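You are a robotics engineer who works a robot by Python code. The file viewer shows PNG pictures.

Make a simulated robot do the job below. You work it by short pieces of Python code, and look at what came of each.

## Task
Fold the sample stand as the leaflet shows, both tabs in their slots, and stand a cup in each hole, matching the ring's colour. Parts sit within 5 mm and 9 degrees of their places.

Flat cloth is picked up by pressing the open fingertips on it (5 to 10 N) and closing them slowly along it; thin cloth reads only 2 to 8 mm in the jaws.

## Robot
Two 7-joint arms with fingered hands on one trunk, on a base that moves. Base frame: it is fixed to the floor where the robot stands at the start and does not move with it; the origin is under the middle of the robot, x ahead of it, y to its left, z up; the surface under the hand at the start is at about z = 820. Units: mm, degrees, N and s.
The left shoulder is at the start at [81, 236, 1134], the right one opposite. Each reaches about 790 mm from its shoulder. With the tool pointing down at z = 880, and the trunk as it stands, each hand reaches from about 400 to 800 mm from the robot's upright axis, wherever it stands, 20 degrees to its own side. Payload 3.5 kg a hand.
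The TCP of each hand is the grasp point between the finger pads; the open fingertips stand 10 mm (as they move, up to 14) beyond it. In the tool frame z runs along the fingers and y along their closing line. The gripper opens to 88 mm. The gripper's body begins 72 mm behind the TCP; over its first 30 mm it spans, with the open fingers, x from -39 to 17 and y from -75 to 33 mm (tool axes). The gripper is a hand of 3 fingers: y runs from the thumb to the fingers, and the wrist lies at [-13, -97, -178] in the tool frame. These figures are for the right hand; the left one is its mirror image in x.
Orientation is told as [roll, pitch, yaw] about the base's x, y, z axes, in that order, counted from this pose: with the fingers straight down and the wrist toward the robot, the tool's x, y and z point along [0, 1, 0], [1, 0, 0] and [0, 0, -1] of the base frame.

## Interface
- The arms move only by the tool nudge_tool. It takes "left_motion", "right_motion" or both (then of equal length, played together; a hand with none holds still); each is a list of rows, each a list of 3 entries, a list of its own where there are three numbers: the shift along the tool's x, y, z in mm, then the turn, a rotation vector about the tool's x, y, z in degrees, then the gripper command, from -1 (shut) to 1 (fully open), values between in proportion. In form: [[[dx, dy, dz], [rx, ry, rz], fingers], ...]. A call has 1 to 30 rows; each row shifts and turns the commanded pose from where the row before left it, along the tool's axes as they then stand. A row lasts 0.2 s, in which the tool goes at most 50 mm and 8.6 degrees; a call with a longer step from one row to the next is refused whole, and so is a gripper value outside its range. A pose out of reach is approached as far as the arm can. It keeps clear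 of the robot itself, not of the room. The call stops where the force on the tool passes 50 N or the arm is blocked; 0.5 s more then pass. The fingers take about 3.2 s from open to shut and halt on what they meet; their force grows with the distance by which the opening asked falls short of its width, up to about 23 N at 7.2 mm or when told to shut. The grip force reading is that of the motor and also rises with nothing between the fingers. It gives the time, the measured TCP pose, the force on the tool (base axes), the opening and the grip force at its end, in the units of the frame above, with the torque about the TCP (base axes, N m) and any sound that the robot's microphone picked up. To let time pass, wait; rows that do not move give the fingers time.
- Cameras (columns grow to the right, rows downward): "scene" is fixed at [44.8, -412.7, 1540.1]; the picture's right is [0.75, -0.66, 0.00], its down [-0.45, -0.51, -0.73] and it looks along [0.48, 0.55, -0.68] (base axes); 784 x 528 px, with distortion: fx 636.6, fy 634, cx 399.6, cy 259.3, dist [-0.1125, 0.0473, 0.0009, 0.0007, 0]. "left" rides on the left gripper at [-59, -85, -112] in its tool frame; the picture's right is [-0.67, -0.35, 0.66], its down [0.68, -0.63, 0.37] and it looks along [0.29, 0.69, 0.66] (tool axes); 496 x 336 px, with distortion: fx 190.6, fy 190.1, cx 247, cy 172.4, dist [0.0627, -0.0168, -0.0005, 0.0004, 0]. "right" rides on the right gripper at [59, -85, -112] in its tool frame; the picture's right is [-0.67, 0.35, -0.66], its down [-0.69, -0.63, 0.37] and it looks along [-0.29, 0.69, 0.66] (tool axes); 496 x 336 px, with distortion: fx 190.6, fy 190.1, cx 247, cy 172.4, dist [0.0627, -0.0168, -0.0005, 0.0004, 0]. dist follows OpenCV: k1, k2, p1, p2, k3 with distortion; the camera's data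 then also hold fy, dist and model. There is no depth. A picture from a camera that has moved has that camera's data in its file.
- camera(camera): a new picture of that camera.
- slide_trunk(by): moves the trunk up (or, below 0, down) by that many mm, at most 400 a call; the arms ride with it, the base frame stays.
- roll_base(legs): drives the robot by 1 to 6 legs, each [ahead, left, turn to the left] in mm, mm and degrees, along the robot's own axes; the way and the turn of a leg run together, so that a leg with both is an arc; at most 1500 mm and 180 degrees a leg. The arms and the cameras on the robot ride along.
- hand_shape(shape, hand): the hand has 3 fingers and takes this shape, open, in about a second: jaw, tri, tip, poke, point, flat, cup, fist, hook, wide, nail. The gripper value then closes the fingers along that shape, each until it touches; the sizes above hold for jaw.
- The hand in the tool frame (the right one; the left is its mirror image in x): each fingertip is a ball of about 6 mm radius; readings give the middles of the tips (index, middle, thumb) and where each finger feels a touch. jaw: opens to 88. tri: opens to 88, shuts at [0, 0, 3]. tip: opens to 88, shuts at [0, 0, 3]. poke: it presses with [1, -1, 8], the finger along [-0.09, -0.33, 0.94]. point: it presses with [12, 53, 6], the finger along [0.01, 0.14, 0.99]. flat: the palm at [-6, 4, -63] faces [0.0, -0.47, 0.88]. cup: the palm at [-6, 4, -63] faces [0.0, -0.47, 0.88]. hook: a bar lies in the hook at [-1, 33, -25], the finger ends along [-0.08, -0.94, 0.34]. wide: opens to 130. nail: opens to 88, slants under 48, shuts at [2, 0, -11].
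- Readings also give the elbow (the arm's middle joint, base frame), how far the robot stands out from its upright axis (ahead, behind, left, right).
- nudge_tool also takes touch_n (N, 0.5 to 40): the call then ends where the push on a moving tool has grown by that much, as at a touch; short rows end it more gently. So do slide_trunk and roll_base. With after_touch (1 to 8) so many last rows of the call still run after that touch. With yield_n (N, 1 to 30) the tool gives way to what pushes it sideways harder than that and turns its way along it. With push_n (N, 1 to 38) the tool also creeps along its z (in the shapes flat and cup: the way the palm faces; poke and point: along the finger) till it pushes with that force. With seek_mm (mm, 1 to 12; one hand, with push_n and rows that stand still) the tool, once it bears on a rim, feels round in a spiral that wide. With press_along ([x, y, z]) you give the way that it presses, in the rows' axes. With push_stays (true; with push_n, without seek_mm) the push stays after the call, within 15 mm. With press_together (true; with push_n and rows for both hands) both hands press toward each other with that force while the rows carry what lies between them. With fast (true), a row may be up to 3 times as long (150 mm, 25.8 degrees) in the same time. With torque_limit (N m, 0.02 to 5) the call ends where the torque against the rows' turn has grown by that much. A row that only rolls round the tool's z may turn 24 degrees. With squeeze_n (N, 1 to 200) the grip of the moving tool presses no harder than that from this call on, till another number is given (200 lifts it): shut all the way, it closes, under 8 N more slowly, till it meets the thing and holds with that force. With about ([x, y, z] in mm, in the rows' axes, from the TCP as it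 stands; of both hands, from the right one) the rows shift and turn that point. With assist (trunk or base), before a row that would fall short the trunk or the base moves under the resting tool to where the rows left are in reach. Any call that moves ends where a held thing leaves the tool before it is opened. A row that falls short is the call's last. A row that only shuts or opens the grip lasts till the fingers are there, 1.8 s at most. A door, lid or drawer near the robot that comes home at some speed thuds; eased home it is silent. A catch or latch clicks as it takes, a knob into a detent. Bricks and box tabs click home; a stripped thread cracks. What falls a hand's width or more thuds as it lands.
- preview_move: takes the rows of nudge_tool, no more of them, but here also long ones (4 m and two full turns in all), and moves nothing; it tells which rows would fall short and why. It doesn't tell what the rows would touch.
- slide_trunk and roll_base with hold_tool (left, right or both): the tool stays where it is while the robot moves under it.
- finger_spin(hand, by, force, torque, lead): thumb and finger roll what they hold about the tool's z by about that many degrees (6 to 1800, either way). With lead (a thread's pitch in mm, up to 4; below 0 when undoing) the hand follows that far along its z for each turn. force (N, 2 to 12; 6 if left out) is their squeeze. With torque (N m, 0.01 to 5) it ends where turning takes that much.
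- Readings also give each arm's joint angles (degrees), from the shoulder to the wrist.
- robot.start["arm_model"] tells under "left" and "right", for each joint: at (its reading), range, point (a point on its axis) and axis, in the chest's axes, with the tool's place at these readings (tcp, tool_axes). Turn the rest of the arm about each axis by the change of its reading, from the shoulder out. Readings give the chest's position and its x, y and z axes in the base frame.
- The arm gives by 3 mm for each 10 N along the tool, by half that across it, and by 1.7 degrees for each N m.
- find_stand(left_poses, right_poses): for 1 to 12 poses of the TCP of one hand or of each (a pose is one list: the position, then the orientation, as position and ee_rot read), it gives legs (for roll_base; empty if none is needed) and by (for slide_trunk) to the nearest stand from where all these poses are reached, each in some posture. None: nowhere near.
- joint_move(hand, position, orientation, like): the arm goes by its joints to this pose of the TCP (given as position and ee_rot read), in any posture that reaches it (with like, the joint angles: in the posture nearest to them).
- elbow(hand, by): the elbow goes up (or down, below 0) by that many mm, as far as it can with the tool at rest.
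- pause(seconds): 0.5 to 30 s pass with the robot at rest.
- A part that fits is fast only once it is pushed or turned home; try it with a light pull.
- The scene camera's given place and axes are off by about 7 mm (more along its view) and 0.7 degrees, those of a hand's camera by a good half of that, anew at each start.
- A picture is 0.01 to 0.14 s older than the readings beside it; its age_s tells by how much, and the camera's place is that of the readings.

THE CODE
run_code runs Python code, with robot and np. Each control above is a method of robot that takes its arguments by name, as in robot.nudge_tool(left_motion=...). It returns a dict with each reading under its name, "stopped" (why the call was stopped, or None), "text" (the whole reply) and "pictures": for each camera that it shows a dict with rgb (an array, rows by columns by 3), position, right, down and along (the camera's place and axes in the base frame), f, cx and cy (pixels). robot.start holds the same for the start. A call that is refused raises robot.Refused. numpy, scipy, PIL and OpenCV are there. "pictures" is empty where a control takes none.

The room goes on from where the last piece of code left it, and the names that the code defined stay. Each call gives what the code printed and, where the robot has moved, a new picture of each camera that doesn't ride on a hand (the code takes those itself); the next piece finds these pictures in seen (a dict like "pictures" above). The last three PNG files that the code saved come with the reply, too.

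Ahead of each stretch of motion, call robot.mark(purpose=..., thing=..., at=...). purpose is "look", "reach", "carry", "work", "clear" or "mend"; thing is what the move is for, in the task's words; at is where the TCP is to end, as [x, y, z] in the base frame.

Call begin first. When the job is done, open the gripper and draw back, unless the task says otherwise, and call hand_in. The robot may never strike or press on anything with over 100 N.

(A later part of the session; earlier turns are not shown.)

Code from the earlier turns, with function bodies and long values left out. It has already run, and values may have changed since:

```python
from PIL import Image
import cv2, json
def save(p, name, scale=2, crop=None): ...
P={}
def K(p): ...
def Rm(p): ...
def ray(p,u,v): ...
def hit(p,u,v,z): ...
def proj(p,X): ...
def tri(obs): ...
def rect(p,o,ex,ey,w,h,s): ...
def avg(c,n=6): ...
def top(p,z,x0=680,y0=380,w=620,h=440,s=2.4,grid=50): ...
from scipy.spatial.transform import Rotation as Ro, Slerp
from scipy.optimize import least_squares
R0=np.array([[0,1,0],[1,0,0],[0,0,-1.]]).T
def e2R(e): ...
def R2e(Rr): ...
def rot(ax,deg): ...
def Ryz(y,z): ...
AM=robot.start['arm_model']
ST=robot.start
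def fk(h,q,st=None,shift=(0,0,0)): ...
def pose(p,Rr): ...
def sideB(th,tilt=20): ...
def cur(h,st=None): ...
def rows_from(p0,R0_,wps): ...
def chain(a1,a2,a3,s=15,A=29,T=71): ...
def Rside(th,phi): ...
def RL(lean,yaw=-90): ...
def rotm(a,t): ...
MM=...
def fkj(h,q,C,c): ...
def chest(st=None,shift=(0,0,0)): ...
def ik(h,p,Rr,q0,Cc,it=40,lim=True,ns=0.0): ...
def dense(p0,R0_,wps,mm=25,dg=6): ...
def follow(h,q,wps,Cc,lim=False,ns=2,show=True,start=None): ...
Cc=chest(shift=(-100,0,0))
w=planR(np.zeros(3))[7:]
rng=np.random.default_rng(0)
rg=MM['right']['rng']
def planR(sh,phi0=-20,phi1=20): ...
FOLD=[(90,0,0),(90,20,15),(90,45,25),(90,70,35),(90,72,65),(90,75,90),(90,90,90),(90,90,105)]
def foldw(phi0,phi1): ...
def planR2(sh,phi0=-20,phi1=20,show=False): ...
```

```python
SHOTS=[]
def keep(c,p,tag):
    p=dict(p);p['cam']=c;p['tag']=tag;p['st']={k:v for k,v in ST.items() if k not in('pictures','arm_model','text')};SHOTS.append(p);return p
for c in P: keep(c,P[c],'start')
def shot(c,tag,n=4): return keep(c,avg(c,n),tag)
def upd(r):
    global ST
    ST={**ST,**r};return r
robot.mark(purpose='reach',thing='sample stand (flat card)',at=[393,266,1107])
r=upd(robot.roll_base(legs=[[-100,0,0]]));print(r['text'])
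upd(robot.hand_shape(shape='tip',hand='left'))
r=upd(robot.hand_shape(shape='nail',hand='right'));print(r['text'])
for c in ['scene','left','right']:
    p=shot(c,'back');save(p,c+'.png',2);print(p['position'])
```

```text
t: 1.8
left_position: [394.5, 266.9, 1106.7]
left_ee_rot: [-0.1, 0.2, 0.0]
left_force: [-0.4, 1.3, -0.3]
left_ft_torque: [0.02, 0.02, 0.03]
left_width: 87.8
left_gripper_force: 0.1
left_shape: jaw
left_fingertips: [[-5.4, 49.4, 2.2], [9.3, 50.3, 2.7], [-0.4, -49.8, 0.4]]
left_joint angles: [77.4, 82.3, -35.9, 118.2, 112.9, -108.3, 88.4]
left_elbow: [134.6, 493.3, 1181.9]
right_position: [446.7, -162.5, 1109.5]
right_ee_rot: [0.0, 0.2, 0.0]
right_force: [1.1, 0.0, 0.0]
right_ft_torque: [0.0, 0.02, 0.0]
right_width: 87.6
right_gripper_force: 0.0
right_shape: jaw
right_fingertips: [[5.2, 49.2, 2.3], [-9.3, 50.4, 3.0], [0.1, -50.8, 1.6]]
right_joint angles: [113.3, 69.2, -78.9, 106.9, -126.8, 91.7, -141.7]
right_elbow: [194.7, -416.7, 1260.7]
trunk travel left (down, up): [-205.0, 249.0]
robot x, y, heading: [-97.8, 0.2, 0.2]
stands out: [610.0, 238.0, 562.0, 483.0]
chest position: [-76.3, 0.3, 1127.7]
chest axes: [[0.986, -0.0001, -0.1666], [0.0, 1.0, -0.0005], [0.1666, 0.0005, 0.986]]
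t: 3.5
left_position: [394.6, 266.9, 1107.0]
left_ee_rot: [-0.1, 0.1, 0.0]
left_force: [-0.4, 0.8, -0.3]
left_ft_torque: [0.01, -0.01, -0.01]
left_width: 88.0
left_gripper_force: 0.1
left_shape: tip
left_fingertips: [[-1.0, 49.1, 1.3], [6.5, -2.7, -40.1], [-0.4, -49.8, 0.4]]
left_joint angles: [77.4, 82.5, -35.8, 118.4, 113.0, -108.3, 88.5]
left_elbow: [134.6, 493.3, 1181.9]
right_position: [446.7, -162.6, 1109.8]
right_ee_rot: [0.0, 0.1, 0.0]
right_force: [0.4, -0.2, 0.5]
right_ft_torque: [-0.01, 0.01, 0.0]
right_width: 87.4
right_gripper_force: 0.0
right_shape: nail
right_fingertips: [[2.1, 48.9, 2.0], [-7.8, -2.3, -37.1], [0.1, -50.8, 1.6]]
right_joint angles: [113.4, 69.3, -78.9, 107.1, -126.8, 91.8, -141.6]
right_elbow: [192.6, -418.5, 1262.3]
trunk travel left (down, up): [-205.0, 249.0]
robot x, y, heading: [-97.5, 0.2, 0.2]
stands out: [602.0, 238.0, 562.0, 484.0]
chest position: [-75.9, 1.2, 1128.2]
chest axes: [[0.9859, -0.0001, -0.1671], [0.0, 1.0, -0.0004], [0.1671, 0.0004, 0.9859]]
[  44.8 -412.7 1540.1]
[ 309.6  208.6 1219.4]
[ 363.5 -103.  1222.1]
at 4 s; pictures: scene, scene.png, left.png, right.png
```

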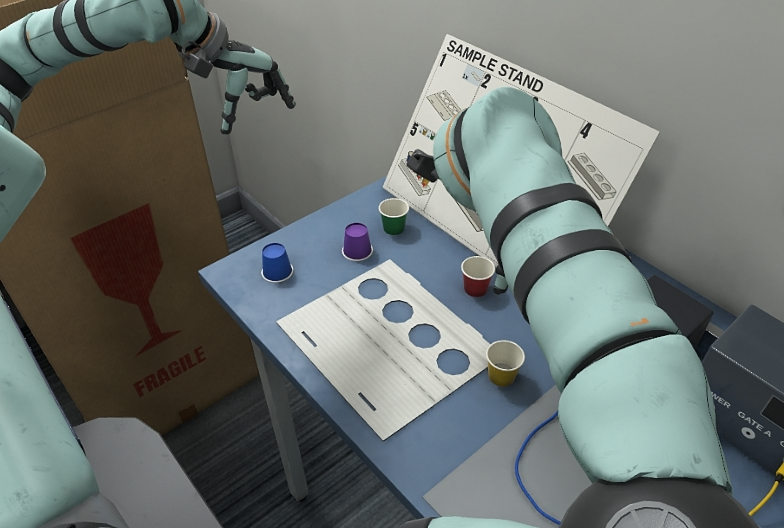

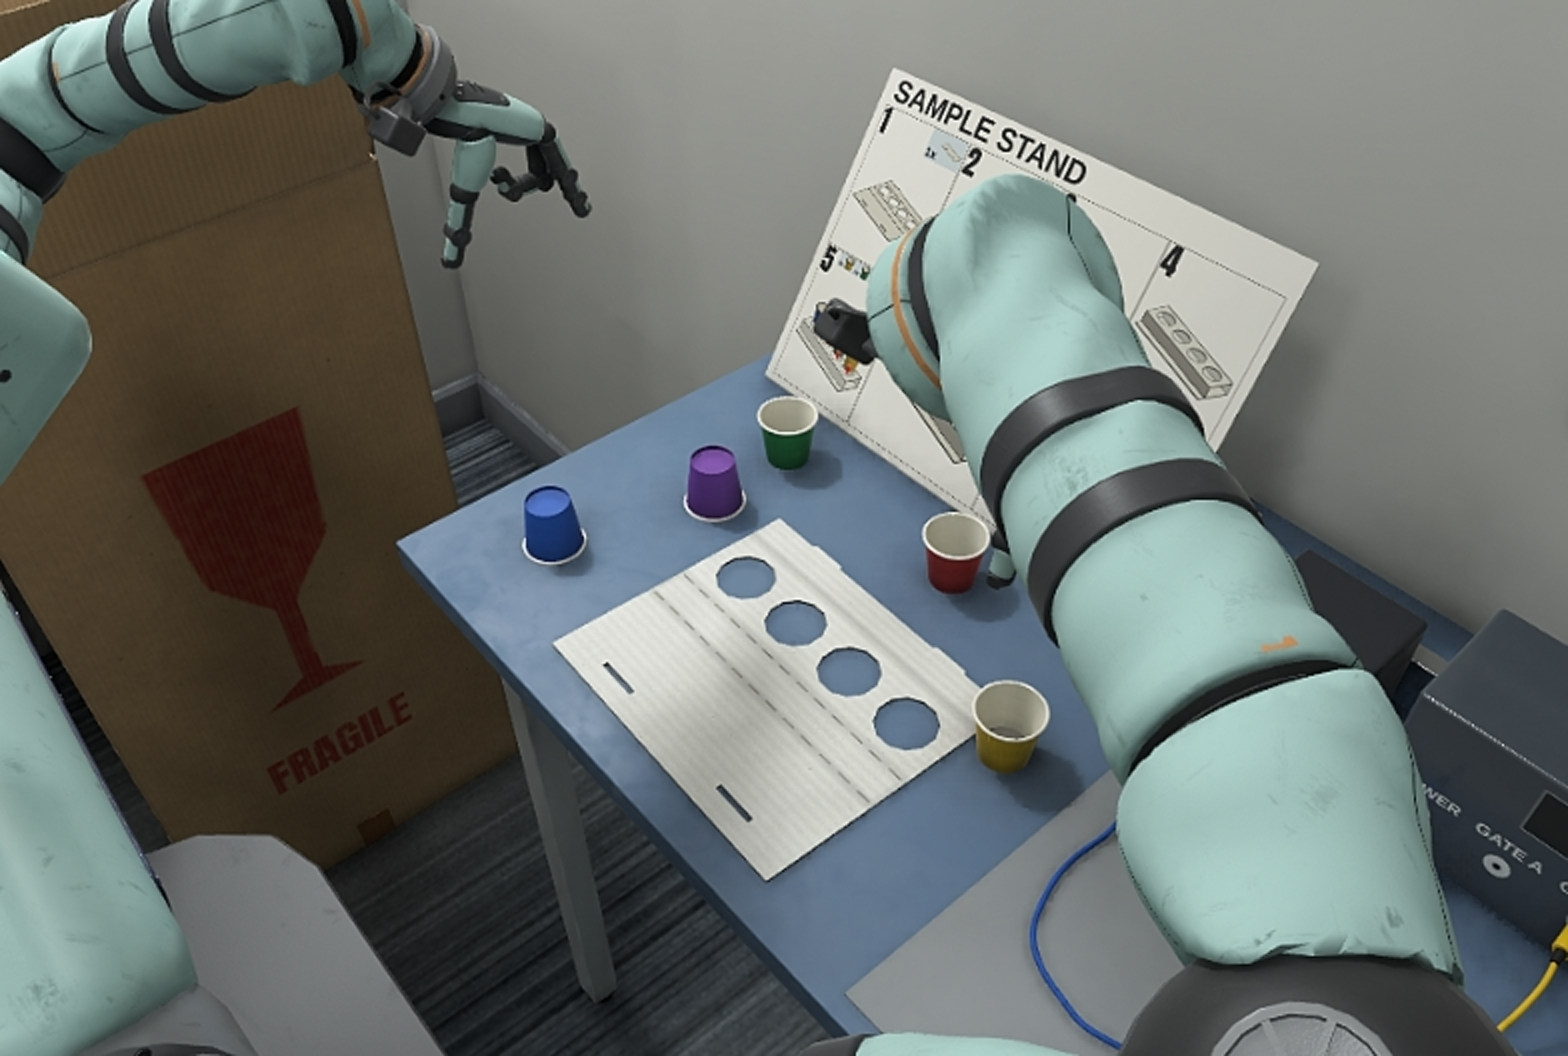

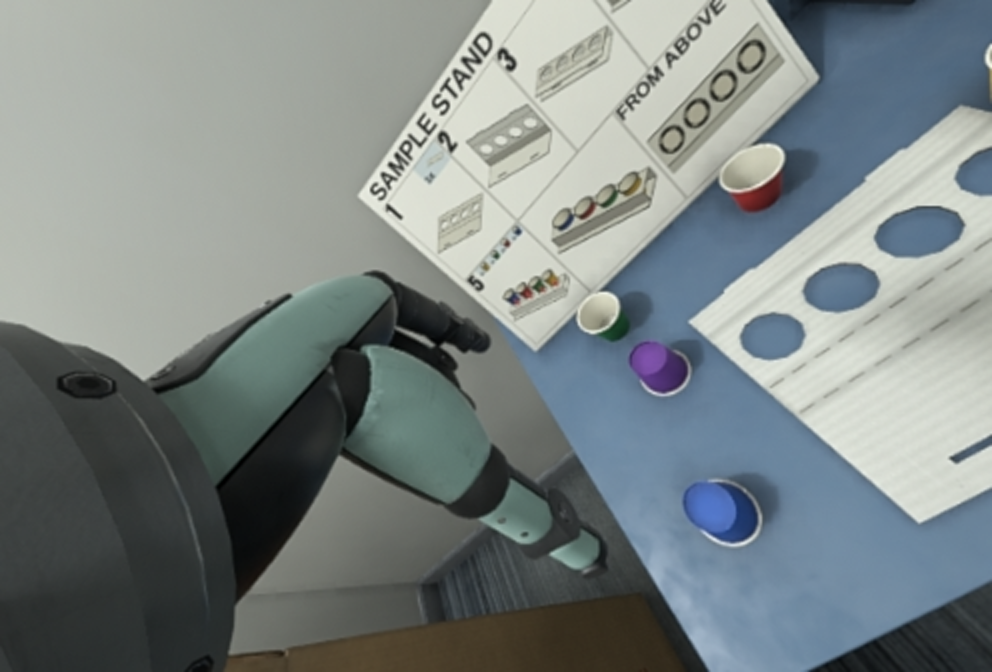

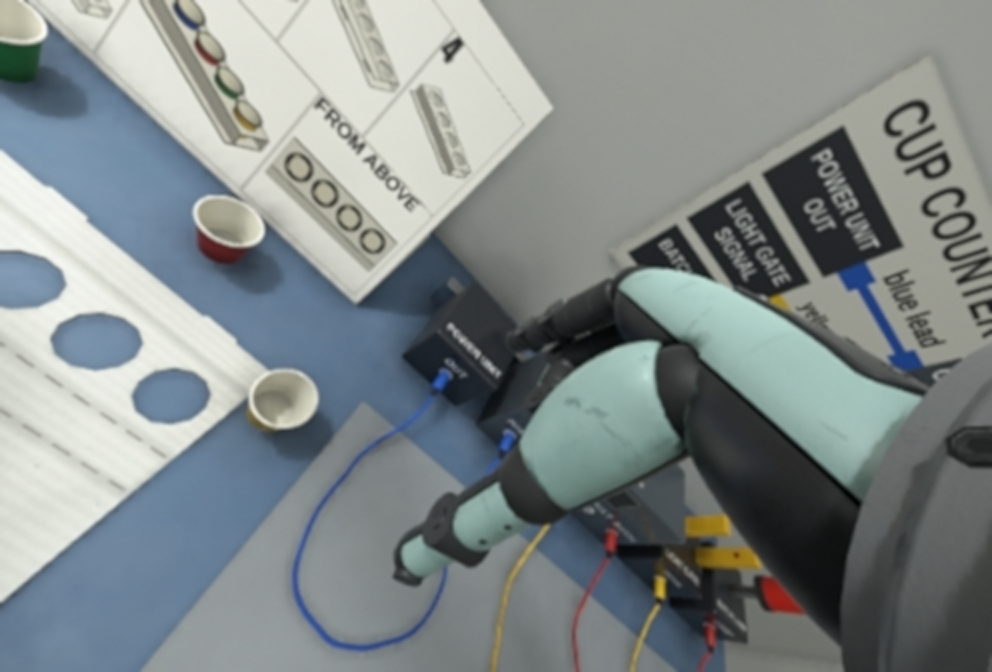

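```python
G={'left':1.0,'right':1.0}
def gw(w): return float(np.clip(w/44-1,-1,1))
def path(h,wps,mm=35,dg=7,n=None,ease=True,start=None):
    p0,R0_=start or cur(h)
    ps=[p0]+[np.array(w[0],float) for w in wps];Rs=[R0_]+[w[1] for w in wps];gs=[G[h]]
    for w in wps: gs.append(w[2] if len(w)>2 and w[2] is not None else gs[-1])
    cost=[max(np.linalg.norm(ps[i+1]-ps[i])/mm,np.degrees(Ro.from_matrix(Rs[i].T@Rs[i+1]).magnitude())/dg,1e-3) for i in range(len(wps))]
    cum=np.r_[0,np.cumsum(cost)]
    need=int(np.ceil(cum[-1]+(1 if ease and cum[-1]>2 else 0)))
    n=max(n or 1,need)
    wt=np.ones(n)
    if ease and n>3: wt[0]=wt[-1]=0.5
    ss=np.minimum(np.cumsum(wt)/wt.sum()*cum[-1],cum[-1])
    sl=Slerp(cum,Ro.from_matrix(Rs));ps=np.array(ps)
    return [(np.array([np.interp(s,cum,ps[:,k]) for k in range(3)]),sl(s).as_matrix(),np.interp(s,cum,gs)) for s in ss]
def brief(r,hs=('left','right')):
    for h in hs:
        print(h,r[h+'_position'],r[h+'_ee_rot'],'F',r[h+'_force'],'T',r[h+'_ft_torque'],'w',r[h+'_width'],'gf',r[h+'_gripper_force'],'\n   tips',r[h+'_fingertips'],'q',r[h+'_joint angles'])
    known=set(robot.start.keys())
    print('t',r['t'],'stopped',r['stopped'],{k:v for k,v in r.items() if k not in known})
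def build(left=None,right=None,mm=35,dg=7,n=None,ease=True):
    W={h:w for h,w in(('left',left),('right',right)) if w}
    n=max(len(path(h,w,mm,dg,n,ease)) for h,w in W.items())
    return {h:rows_from(*cur(h),path(h,w,mm,dg,n,ease)) for h,w in W.items()}
def prev(left=None,right=None):
    a={h+'_motion':rows_from(*cur(h),[(x[0],x[1],G[h]) for x in w]) for h,w in(('left',left),('right',right)) if w}
    if left and right and len(left)!=len(right):
        a={h+'_motion':v for h,v in build(left,right,mm=80,dg=20).items()}
    return robot.preview_move(**a)['text']
def go(left=None,right=None,mm=35,dg=7,n=None,ease=True,show=True,**kw):
    rows=build(left,right,mm,dg,n,ease);N=len(next(iter(rows.values())))
    for i in range(0,N,30):
        r=upd(robot.nudge_tool(**{h+'_motion':v[i:i+30] for h,v in rows.items()},**kw))
        for h,v in rows.items(): G[h]=v[i:i+30][-1][2]
        if r['stopped']: break
    if show: brief(r,list(rows))
    return r
Lw=[([290,70,890],RL(40,-92),1)];Rw=[([505,-42,885],e2R([0,0,-2]),gw(46))]
t=prev(Lw,Rw);print(t)
if 'every row' in t:
    robot.mark(purpose='reach',thing='sample stand (flat card)',at=[290,70,890])
    go(Lw,Rw)
    for c in ['scene','left','right']:
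        p=shot(c,'hover');save(p,c+'.png',2)
```

```text
every row is in reach
left fingertips at the last pose, as now bent (base frame): [[287.0, 21.0, 889.0], [268.0, 73.0, 927.0], [291.0, 119.0, 891.0]]
right fingertips at the last pose, as now bent (base frame): [[553.0, -43.0, 884.0], [501.0, -50.0, 923.0], [454.0, -41.0, 885.0]]
left [316.7, 117.7, 944.8] [31.0, -5.8, -69.9] F [0.1, 0.2, 0.2] T [0.0, 0.0, 0.02] w 87.9 gf 0.0 
   tips [[-1.0, 49.1, 1.3], [8.1, -3.5, -40.6], [-0.4, -49.8, 0.4]] q [24.8, -9.5, -0.3, 144.3, 75.8, -146.1, -0.8]
right [492.0, -69.3, 941.4] [0.1, 0.2, -1.5] F [0.5, 0.2, -0.7] T [0.01, 0.0, -0.02] w 55.5 gf 0.0 
   tips [[0.7, 33.7, -5.2], [-7.1, -3.2, -39.2], [1.1, -34.3, -6.9]] q [99.5, 46.0, -86.0, 96.1, -144.3, 82.1, -121.4]
t 7.5 stopped None {'left hand out of reach, approached as far as the arm can': "row 12 (row 12: the arm would meet the robot's body; short by 4.0 mm and 1.0 degrees)", "left joints allow a turn about the tool's z of": [270.0, 0.0], "right joints allow a turn about the tool's z of": [110.0, -40.0]}
at 8 s; pictures: scene, scene.png, left.png, right.png
```

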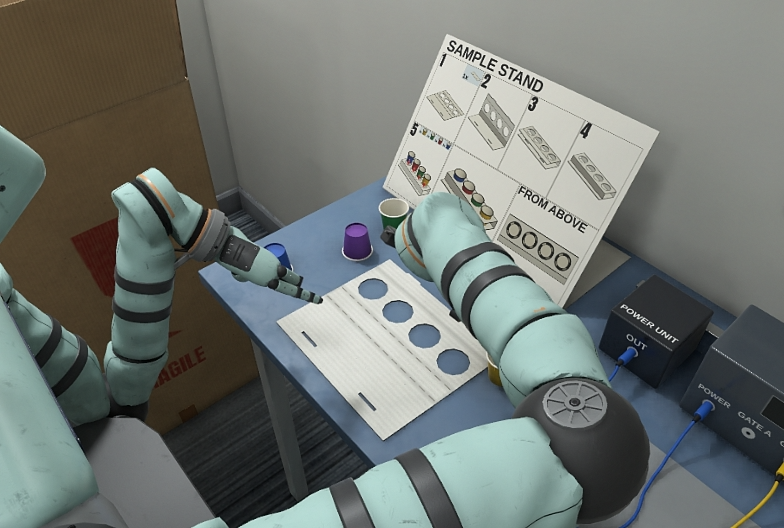

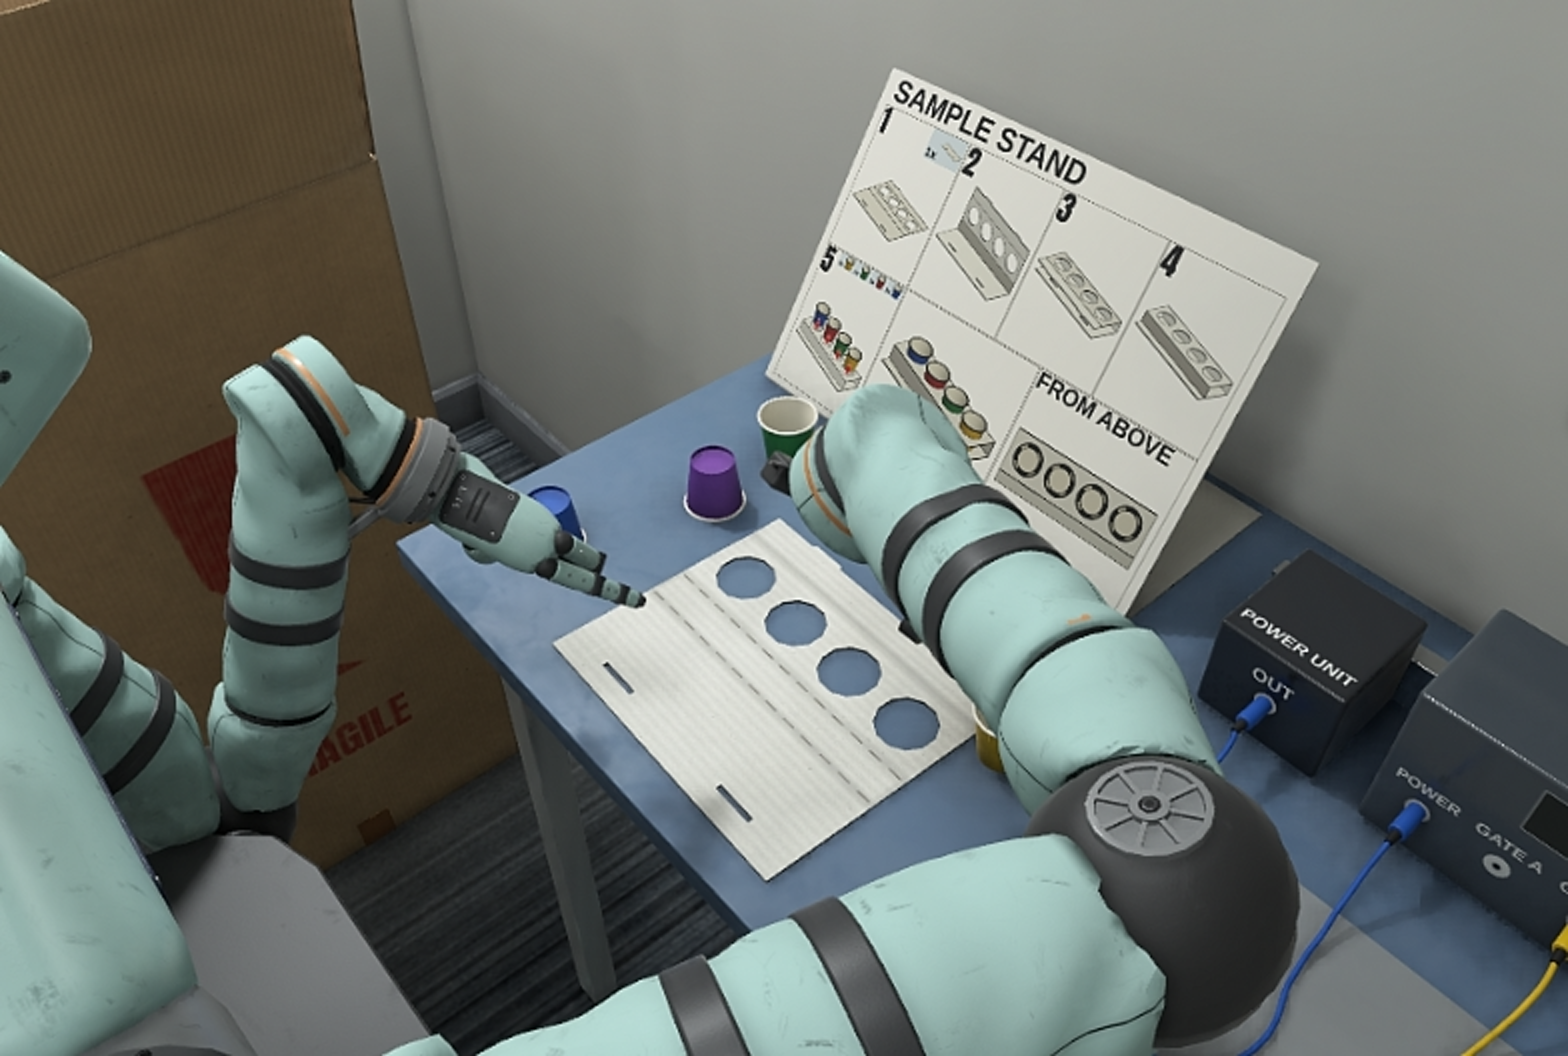

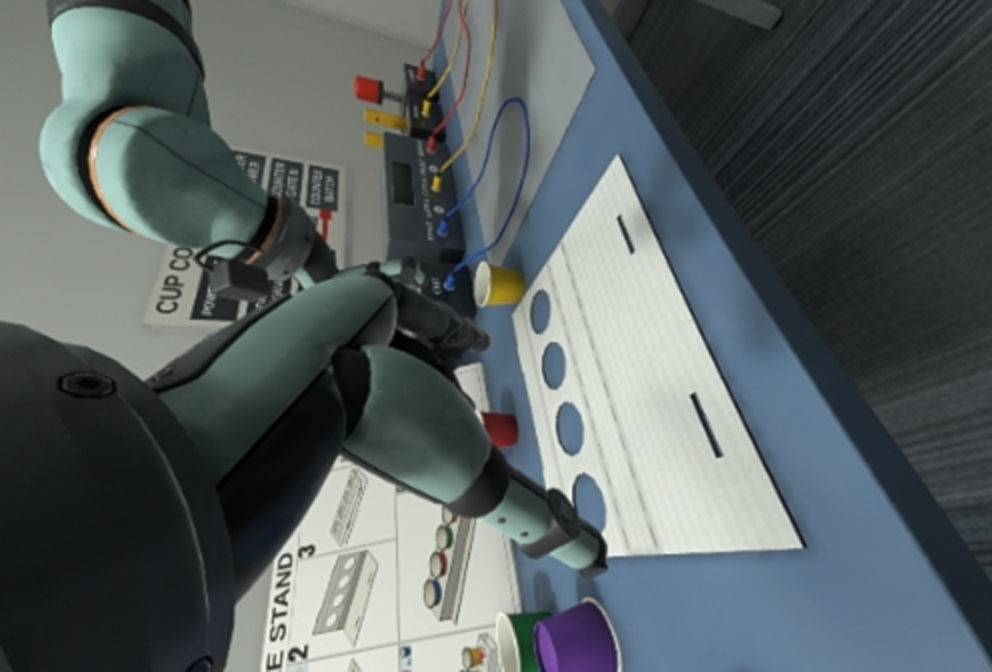

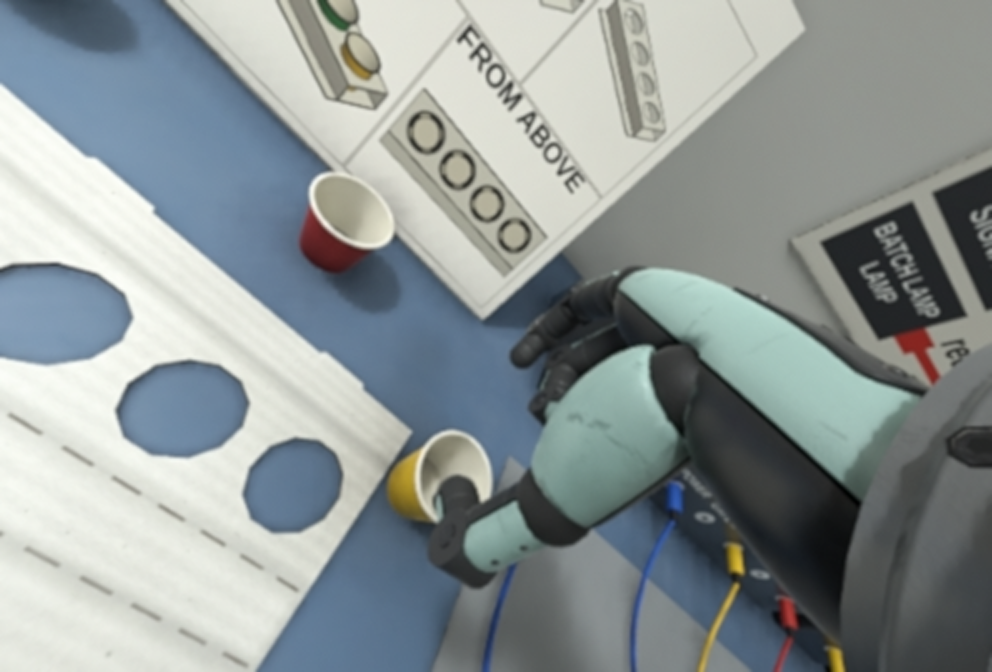

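```python
from scipy.ndimage import map_coordinates
G['right']=gw(55.5)
CAL={c:np.zeros(6) for c in ['scene','left','right']}
def corr(p,d=None,e=None):
    d=CAL[p['cam']] if d is None else d
    if e is not None: d=d+e
    Rc=Rm(p);Rc=Ro.from_matrix(Rc).as_matrix()
    q=dict(p);q['position']=np.array(p['position'])+Rc.T@d[3:]
    Rn=Ro.from_rotvec(np.radians(d[:3])).as_matrix()@Rc
    q['right'],q['down'],q['along']=Rn;return q
CP=dict(x0=407.,y0=45.,psi=-2.1,zt=823.,W=130.5,Lb=92.,Lf=128.,Lt=131.,vt=70.5,wt=16.,uh=64.5,pitch=62.5,r=23.5,s0=-75.,s1=-70.,ws=18.)
def c2w(c,X):
    X=np.atleast_2d(np.array(X,float));return X@rot([0,0,1],c['psi']).T+[c['x0'],c['y0'],c['zt']]
def flat_edges(c):
    # segments (a,b) with card material on the left of a->b seen from above
    W=c['W'];E=[]
    E+=[((-c['Lb'],-W),(c['Lf'],-W),30),((c['Lf'],W),(-c['Lb'],W),30),((-c['Lb'],W),(-c['Lb'],-W),34)]
    a,b=c['vt']-c['wt'],c['vt']+c['wt']
    E+=[((c['Lf'],-W),(c['Lf'],-b-3),6),((c['Lf'],-a+3),(c['Lf'],a-3),14),((c['Lf'],b+3),(c['Lf'],W),6),((c['Lt'],-b+3),(c['Lt'],-a-3),4),((c['Lt'],a+3),(c['Lt'],b-3),4)]
    for k in range(4):
        v=(k-1.5)*c['pitch']
        for j in range(12):
            t0,t1=np.radians([-30*j,-30*j-30])
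            E.append(((c['uh']+c['r']*np.cos(t0),v+c['r']*np.sin(t0)),(c['uh']+c['r']*np.cos(t1),v+c['r']*np.sin(t1)),2))
    for s in(-1,1):
        v=s*c['vt'];w=c['ws']
        E+=[((c['s0'],v-w+2),(c['s0'],v+w-2),5),((c['s1'],v+w-2),(c['s1'],v-w+2),5),((c['s0'],v+w),(c['s1'],v+w),1),((c['s1'],v-w),(c['s0'],v-w),1)]
    X=[];T=[]
    for a,b,n in E:
        a=np.array(a);b=np.array(b);t=(b-a)/np.linalg.norm(b-a)
        for k in range(n): X.append(np.r_[a+(b-a)*(k+.5)/n,0]);T.append(np.r_[t,0])
    X=np.array(X);T=np.array(T);N=np.cross(T,[0,0,1.])
    return c2w(c,X),c2w(c,X+T),c2w(c,X+N)
def find_edges(p,X,XT,XN,rad=4,thr=14,lo=140):
    im=p['rgb'].astype(float);g=0.5*im[...,0]+0.5*im[...,1]
    a,b,cn=proj(p,X),proj(p,XT),proj(p,XN)
    t=b-a;t/=np.linalg.norm(t,axis=1)[:,None]+1e-9;n=np.stack([t[:,1],-t[:,0]],1);n*=np.sign(((cn-a)*n).sum(1))[:,None]
    H,Wd=g.shape;s=np.arange(-rad-1.5,rad+1.51,0.25);out=[]
    for i in range(len(X)):
        if not(4<a[i,0]<Wd-5 and 4<a[i,1]<H-5): continue
        q=a[i]+s[:,None]*n[i];v=map_coordinates(g,[q[:,1],q[:,0]],order=1,mode='nearest')
        d=v[:-4]-v[4:];sd=s[2:-2];k=4+np.argmax(d[4:-4])
        if d[k]<thr or v[max(0,k-4)]<lo: continue
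        w=np.clip(d[k-4:k+5]-0.5*d[k],0,None);s0=(w*sd[k-4:k+5]).sum()/w.sum()
        out.append((i,*(a[i]+s0*n[i]),*n[i]))
    return np.array(out).reshape(-1,5)
def SH(c,tag): return [p for p in SHOTS if p['cam']==c and p['tag']==tag][-1]
use=[SH('scene','back'),SH('left','start'),SH('right','start'),SH('left','back'),SH('right','back'),SH('left','hover'),SH('right','hover')]
h2=lambda u,v:((u+.5)/2-.5,(v+.5)/2-.5)
cor=[(0,(-1,1),554,644),(0,(-1,-1),767,879),(0,(1,1),780,518),(1,(1,1),771,388),(3,(1,1),690,322),(3,(-1,1),919,522),(3,(1,-1),961,106),(5,(-1,1),804,547),(5,(-1,-1),618,154),(6,(1,-1),412,431)]
free=[[(0,894,68),(1,370,232),(3,358,196)],[(0,766,374),(1,571,403),(3,536,351)],[(0,1121,624),(1,928,97),(2,296,356),(3,819,78),(4,358,303),(6,483,320)],[(0,1319,263),(2,522,133),(4,553,107),(6,805,28)]]
F0=np.array([tri([(use[i],*h2(u,v)) for i,u,v in f])[0] for f in free])
keys=list(CP);cams=['scene','left','right']
def unpack(x):
    c=dict(zip(keys,x[:len(keys)]));o=len(keys)
    cal={k:x[o+6*i:o+6*i+6] for i,k in enumerate(cams)};o+=18
    F=x[o:o+3*len(free)].reshape(-1,3);o+=3*len(free)
    bias=x[o:o+3];o+=3
    return c,cal,F,bias,x[o:].reshape(-1,6)
def resid(x,EO):
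    c,cal,F,bias,es=unpack(x);ps=[corr(p,cal[p['cam']],es[i]) for i,p in enumerate(use)];r=[]
    for i,(a,b),u,v in cor: r+=list((proj(ps[i],c2w(c,[c['Lf'] if a>0 else -c['Lb'],b*c['W'],0]))[0]-h2(u,v))/0.7)
    for f,X in zip(free,F):
        for i,u,v in f: r+=list((proj(ps[i],X)[0]-h2(u,v))/0.6)
    if EO:
        X=flat_edges(c)[0]
        for p,e in zip(ps,EO):
            if len(e): r+=list((((proj(p,X[e[:,0].astype(int)])-e[:,1:3])*e[:,3:]).sum(1)+bias[cams.index(p['cam'])])/0.4)
    for k in cams:
        s=1 if k=='scene' else .6
        r+=list(cal[k][:3]/(0.5*s))+list(cal[k][3:]/(5*s))
    r+=list(es[:,:3].ravel()/0.06)+list(es[:,3:].ravel()/0.4)+list(bias/0.2)
    r+=[(c[k]-CP0[k])/(3 if i>2 else 30) for i,k in enumerate(keys)]
    return np.array(r)
CP0=dict(CP)
x=np.r_[[CP[k] for k in keys],np.zeros(18),F0.ravel(),np.zeros(3),np.zeros(6*len(use))]
x=least_squares(resid,x,args=(None,)).x
for rad in (3,1.5):
    c,cal,F,bias,es=unpack(x)
    EO=[find_edges(corr(p,cal[p['cam']],es[i]),*flat_edges(c),rad=rad) for i,p in enumerate(use)]
    sol=least_squares(resid,x,args=(EO,),loss='soft_l1',f_scale=1.5,max_nfev=12);x=sol.x
c,cal,F,bias,es=unpack(x);sd=np.sqrt(np.diag(np.linalg.inv(sol.jac.T@sol.jac)))
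print({k:(round(c[k],2),round(sd[i],2)) for i,k in enumerate(keys)});print(cal,bias,es.round(2),F.round(1),[len(e) for e in EO],np.median(np.abs(sol.fun)))
CAL=cal;CP=c;XBA=x
def overlay(p,X,name,scale=3,crop=None,col=(255,0,0)):
    im=p['rgb'];ox=oy=0
    if crop: im=im[crop[1]:crop[3],crop[0]:crop[2]];ox,oy=crop[:2]
    im=cv2.resize(np.ascontiguousarray(im),None,fx=scale,fy=scale,interpolation=cv2.INTER_CUBIC)
    for u,v in proj(p,X): cv2.circle(im,(int(round((u-ox+.5)*scale-.5)),int(round((v-oy+.5)*scale-.5))),1,col,-1)
    Image.fromarray(im).save(name)
def tips(h,st=None):
    st=st or ST;p,Rr=cur(h,st);return np.array(st[h+'_fingertips'])@Rr.T+p
def balls(p,C,r=6):
    out=[]
    for c in C:
        d=c-p['position'];d/=np.linalg.norm(d);a=np.cross(d,[.1,.2,1]);a/=np.linalg.norm(a);b=np.cross(d,a)
        out+=[c+r*(a*np.cos(t)+b*np.sin(t)) for t in np.linspace(0,6.28,17)]
    return np.array(out)
for cn in cams:
    p=corr(SH(cn,'hover'));overlay(p,np.vstack([flat_edges(CP)[0],balls(p,tips('left')),balls(p,tips('right'))]),cn+'.png',3,(200,180,600,460) if cn=='scene' else None)
```

```text
{'x0': (np.float64(405.96), np.float64(1.55)), 'y0': (np.float64(46.05), np.float64(1.05)), 'psi': (np.float64(-1.91), np.float64(0.14)), 'zt': (np.float64(822.3), np.float64(1.74)), 'W': (np.float64(130.04), np.float64(0.32)), 'Lb': (np.float64(91.41), np.float64(1.3)), 'Lf': (np.float64(126.94), np.float64(1.3)), 'Lt': (np.float64(129.92), np.float64(1.3)), 'vt': (np.float64(70.0), np.float64(0.27)), 'wt': (np.float64(16.0), np.float64(3.0)), 'uh': (np.float64(63.68), np.float64(1.28)), 'pitch': (np.float64(61.96), np.float64(0.15)), 'r': (np.float64(23.9), np.float64(0.09)), 's0': (np.float64(-73.49), np.float64(1.29)), 's1': (np.float64(-69.12), np.float64(1.29)), 'ws':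 (np.float64(17.78), np.float64(0.21))}
{'scene': array([ 0.18397345, -0.0054399 ,  0.22453589,  1.09242689,  3.09518924, -2.24402262]), 'left': array([ 0.14628364, -0.31669765, -0.19042881, -3.61340806, -0.23623658, -1.45437949]), 'right': array([ 0.31032585, -0.01418138,  0.30422132, -1.66107522, -0.43514425,  1.70046992])} [-0.05147737  0.0240099   0.0936621 ] [[ 0.   -0.    0.    0.01  0.02 -0.01]
 [-0.02  0.05  0.03 -0.21 -0.14  0.12]
 [ 0.01 -0.13  0.01  0.41  0.07  0.34]
 [ 0.03 -0.08  0.    0.5   0.12  0.08]
 [ 0.03  0.04  0.03 -0.27  0.21 -0.04]
 [ 0.    0.   -0.04 -0.26  0.01 -0.24]
 [-0.03  0.04 -0.03 -0.12 -0.31 -0.24]] [[ 804.4  329.1 1083.5]
 [ 654.2  328.8  824.5]
 [ 654.8  -90.5  823.5]
 [ 804.8  -89.5 1084.2]] [241, 79, 41, 158, 120, 223, 114] 0.188343499856242
at 8 s; pictures: scene.png, left.png, right.png
```

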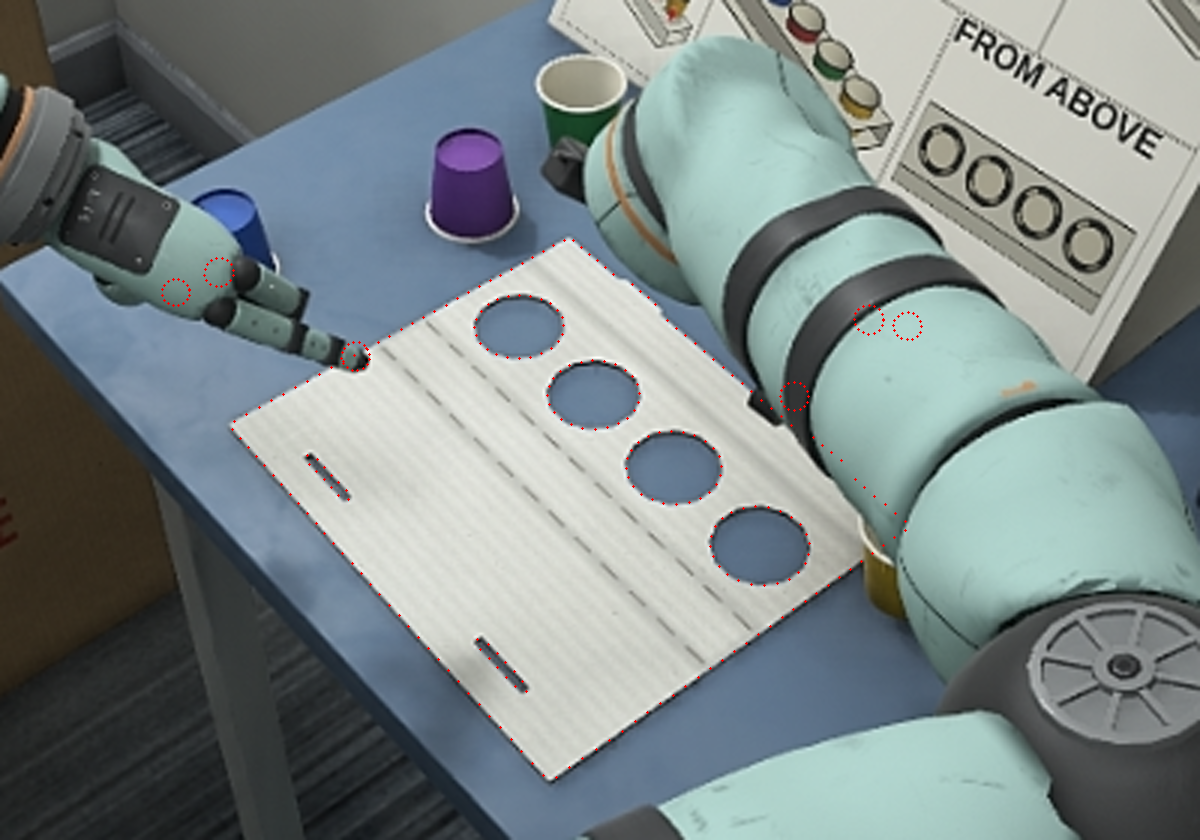

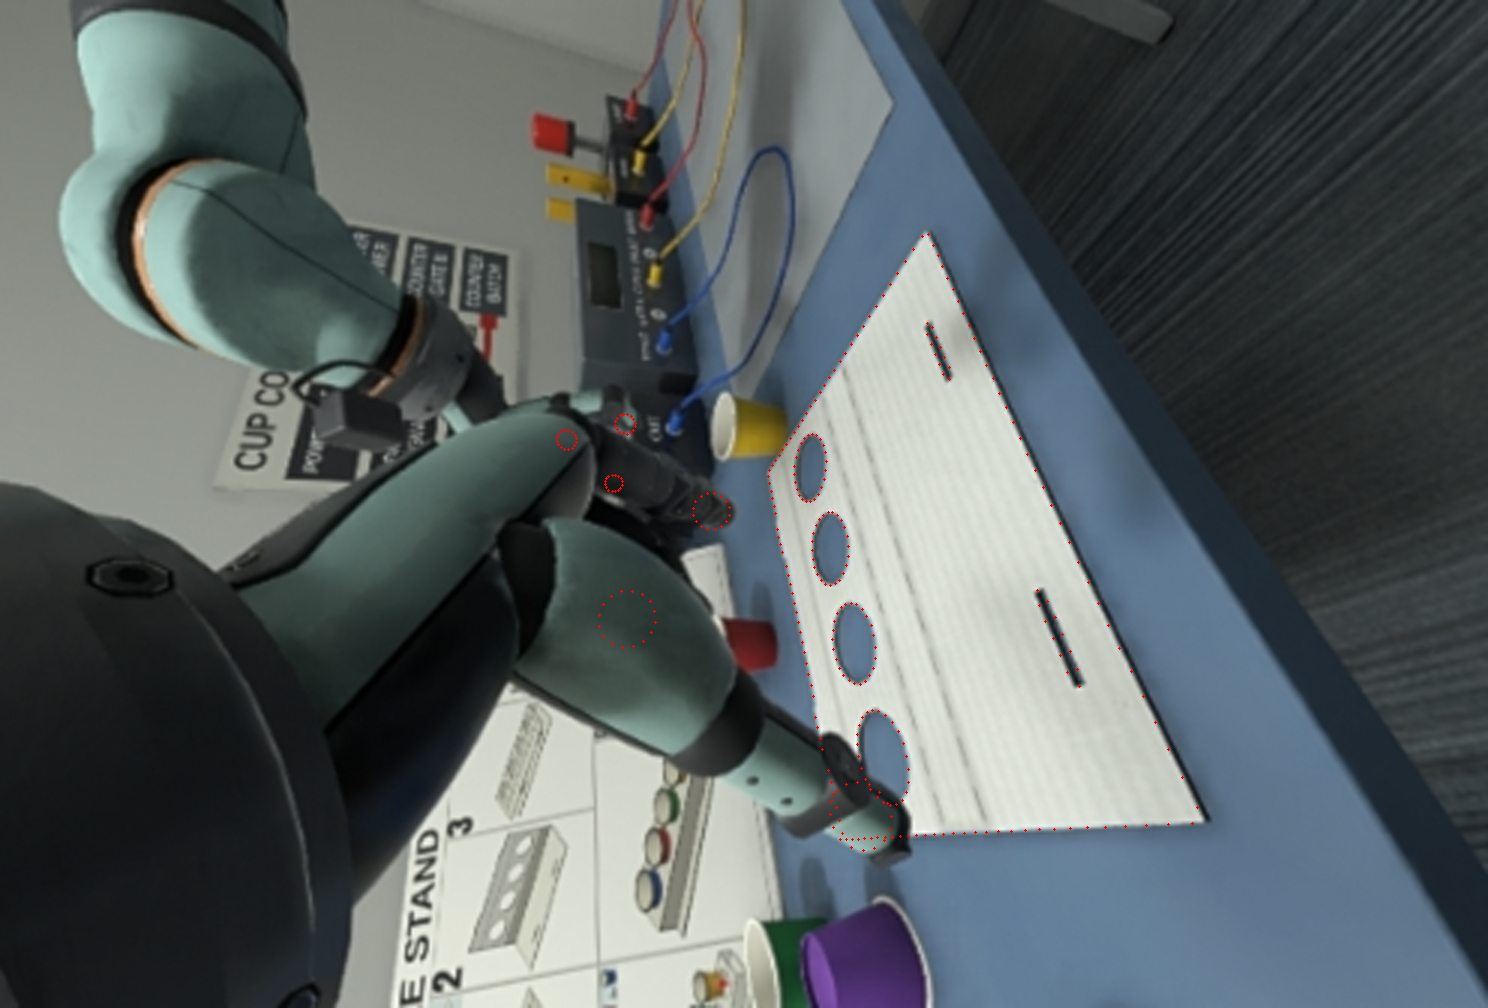

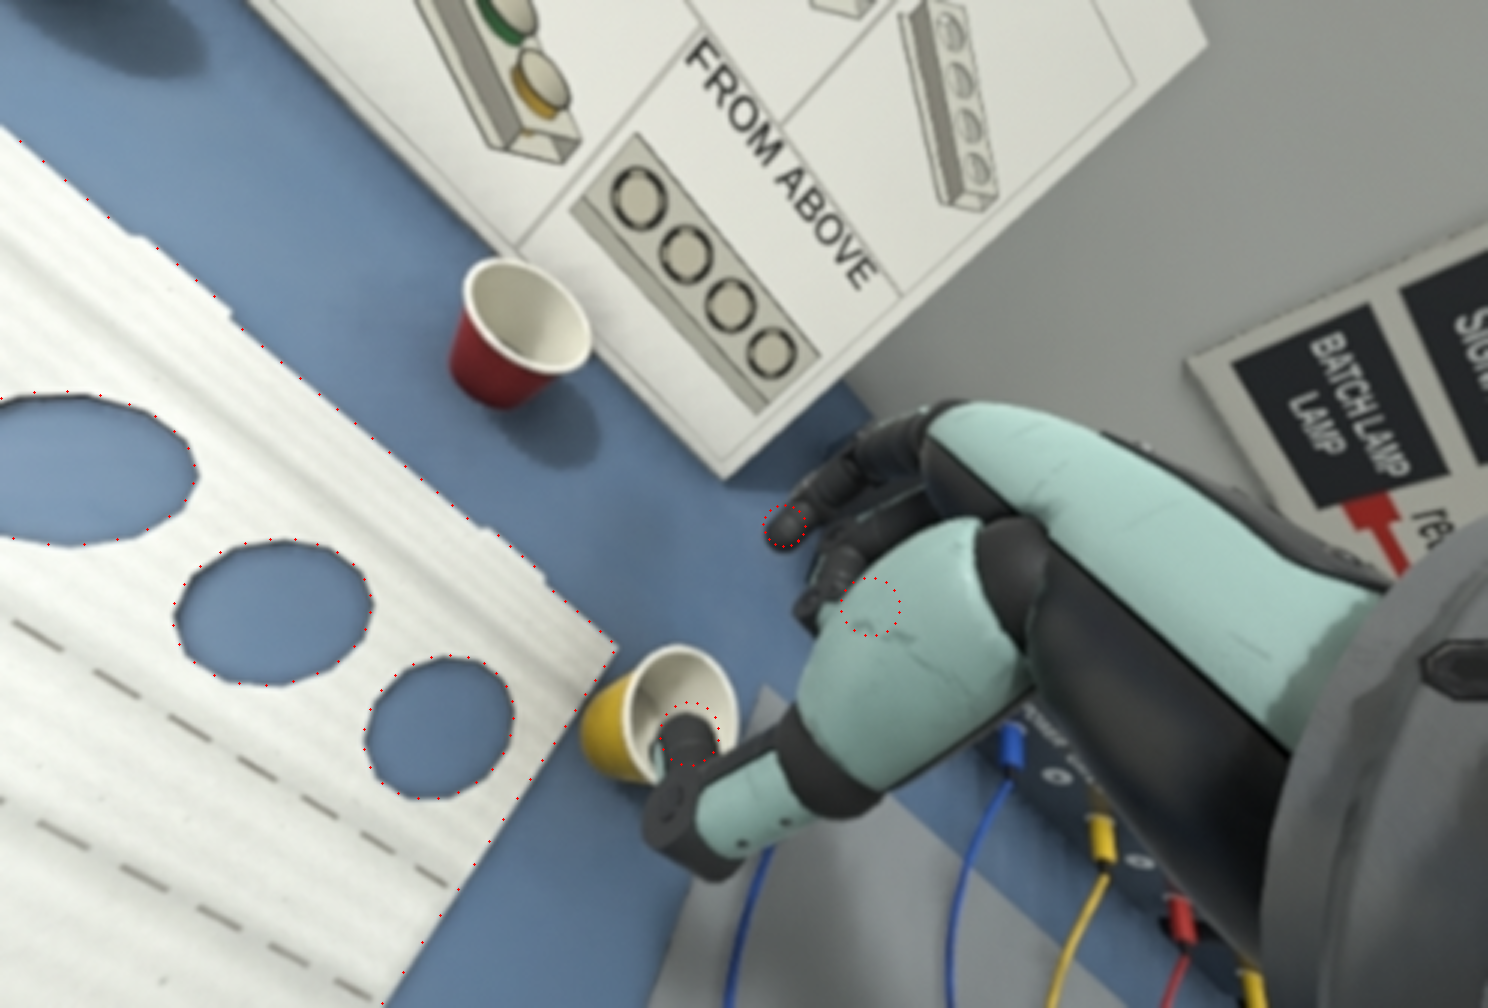

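```python
Rz=rot([0,0,1],CP['psi'])
ims=[]
es=unpack(XBA)[4]
PS=[corr(p,None,es[i]) for i,p in enumerate(use)]
for i in (0,6,5):
    p=PS[i]
    im=rect(p,c2w(CP,[140,140,0])[0],Rz@[0,-1,0],Rz@[-1,0,0],280,240,4);ims.append(im)
    pr=im[:,(300 if i==0 else 760):1060,1].astype(float).mean(1);u=140-np.arange(len(pr))/4
    for c0 in (0,28,99):
        m=np.abs(u-c0)<4;w=np.clip(np.median(pr[m])-pr[m],0,None);print(i,c0,round((w*u[m]).sum()/w.sum(),2),end='; ')
    print()
Image.fromarray(np.hstack([ims[0][:,:560],ims[1][:,560:]])).save('a.png')
# cups: fit the white rim as a circle of bright ridge points
def ridge(p,c,r,rad=3):
    t=np.linspace(0,2*np.pi,48,endpoint=False);D=np.stack([np.cos(t),np.sin(t),0*t],1)
    a=proj(p,c+r*D);b=proj(p,c+r*D+np.cross([0,0,1],D));tt=b-a;tt/=np.linalg.norm(tt,axis=1)[:,None]+1e-9;n=np.stack([tt[:,1],-tt[:,0]],1)
    g=p['rgb'].astype(float).min(2);s=np.arange(-rad,rad+.01,.2);out=[]
    for i in range(len(t)):
        if not(4<a[i,0]<g.shape[1]-5 and 4<a[i,1]<g.shape[0]-5):continue
        q=a[i]+s[:,None]*n[i];v=map_coordinates(g,[q[:,1],q[:,0]],order=1);k=np.argmax(v)
        if v[k]>170 and v[k]-max(v[0],v[-1])>12:
            w=np.clip(v-(v[k]+max(v[0],v[-1]))/2,0,None);out.append((*D[i],*(a[i]+n[i]*(w*s).sum()/w.sum()),*n[i]))
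    return np.array(out).reshape(-1,7)
def fitrim(ps,c,r=24.5,fixz=False):
    x=np.r_[c,r].astype(float);z0=c[2]
    for rad in(4,3,2):
        O=[ridge(p,x[:3],x[3],rad) for p in ps]
        f=lambda x:np.concatenate([((proj(p,x[:3]+x[3]*o[:,:3])-o[:,3:5])*o[:,5:]).sum(1) for p,o in zip(ps,O) if len(o)]+[[(x[2]-z0)*(10 if fixz else .01)]])
        s=least_squares(f,x,loss='soft_l1',f_scale=.4);x=s.x
    return x.round(1),[len(o) for o in O],np.median(np.abs(s.fun)).round(2)
CUP={}
for nme,c in dict(yellow=[502,-107,871],red=[596,34,871],green=[596,231,871],blue=[383,273,821],purple=[512,228,821]).items():
    o=fitrim([PS[i] for i in (0,1,2,3,4)]+([PS[6]] if nme=='red' else []),np.array(c));CUP[nme]=o[0];print(nme,o)
print('right edge',c2w(CP,[[100,-130,0],[127,-130,0],[127,130,0]]))
print(ST['left_elbow'],ST['chest position'])
Cc=chest();rg=MM['left']['rng']
for lean,yaw,y in[(40,-92,70),(30,-92,70)]:
    print(lean,yaw);out=[]
    for k in range(40):
        q,e,pts=ik('left',[320,y,829],RL(lean,yaw),rng.uniform(rg[:,0],rg[:,1]),Cc,it=80)
        if e<1: out.append((q.round(),pts[3].round(),pts[5].round()))
    for o in sorted(out,key=lambda o:(o[0][5]>0,o[1][2]))[::2]: print(*o)
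```

```text
0 0 -0.92; 0 28 27.87; 0 99 99.23; 
6 0 -0.84; 6 28 28.02; 6 99 98.83; 
5 0 -1.34; 5 28 28.03; 5 99 97.84; 
yellow (array([ 501.2, -109. ,  865.5,   24.6]), [45, 0, 48, 0, 36], np.float64(0.14))
red (array([597. ,  33.1, 865.6,  24.4]), [47, 48, 48, 45, 47, 41], np.float64(0.12))
green (array([596.8, 230.3, 865. ,  24.4]), [48, 48, 0, 47, 15], np.float64(0.18))
blue (array([381.5, 271.8, 820.8,  24.9]), [18, 12, 0, 14, 0], np.float64(0.05))
purple (array([511.6, 225.6, 820.7,  25. ]), [14, 18, 0, 11, 0], np.float64(0.06))
right edge [[501.57747902 -87.20751105 822.30274614]
 [528.56250476 -88.10661389 822.30274614]
 [537.22053213 171.74918951 822.30274614]]
[62.1, 177.0, 842.4] [-75.4, 1.3, 1127.4]
40 -92
[ 10.   6. -16. 129.  59. -95. -48.] [ -6. 264. 822.] [219. 170. 973.]
[ 29.  44. -43. 131.  50. -65. -18.] [ 93. 422. 914.] [219. 170. 973.]
[ 31.  45. -45. 131.  49. -64. -16.] [ 99. 426. 922.] [219. 170. 974.]
[ 45.  55. -61. 131.  40. -55.  -0.] [142. 447. 983.] [219. 170. 973.]
[ 107.   48. -132.  131.   -7.  -51.   83.] [ 258.  347. 1197.] [219. 170. 973.]
[  6. -19.  -4. 129. 164. 111.  43.] [-32. 139. 837.] [219. 170. 973.]
[  88.   58. -110.  131.  164.   46. -152.] [ 230.  410. 1131.] [219. 171. 973.]
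30 -92
[  13.  -22.    1.  126.   63. -128.  -50.] [  1. 127. 844.] [245. 170. 989.]
[  13.  -23.    2.  126.   63. -129.  -51.] [  1. 121. 847.] [246. 170. 989.]
[  13.  -23.    2.  126.   63. -129.  -51.] [  1. 121. 847.] [246. 170. 989.]
[ 52.  56. -62. 128.  56. -54.  -1.] [ 164.  444. 1007.] [245. 170. 989.]
[  94.   58. -112.  128.   19.  -34.   48.] [ 235.  402. 1158.] [245. 170. 990.]
[ 103.   54. -123.  128.    5.  -33.   66.] [ 246.  376. 1189.] [245. 170. 989.]
[ 123.   36. -147.  127.  -22.  -44.  117.] [ 261.  269. 1259.] [245. 169. 989.]
[  24.   28.  -27.  127. -164.   89.  104.] [ 71. 360. 864.] [245. 170. 989.]
[  25.   31.  -29.  127. -162.   86.  107.] [ 77. 371. 872.] [245. 170. 989.]
[  45.   53.  -54.  128. -153.   60.  141.] [147. 439. 978.] [246. 170. 989.]
[ 106.   53. -126.  128.  164.   33. -125.] [ 249.  366. 1199.] [246. 170. 989.]
at 8 s; pictures: a.png
```

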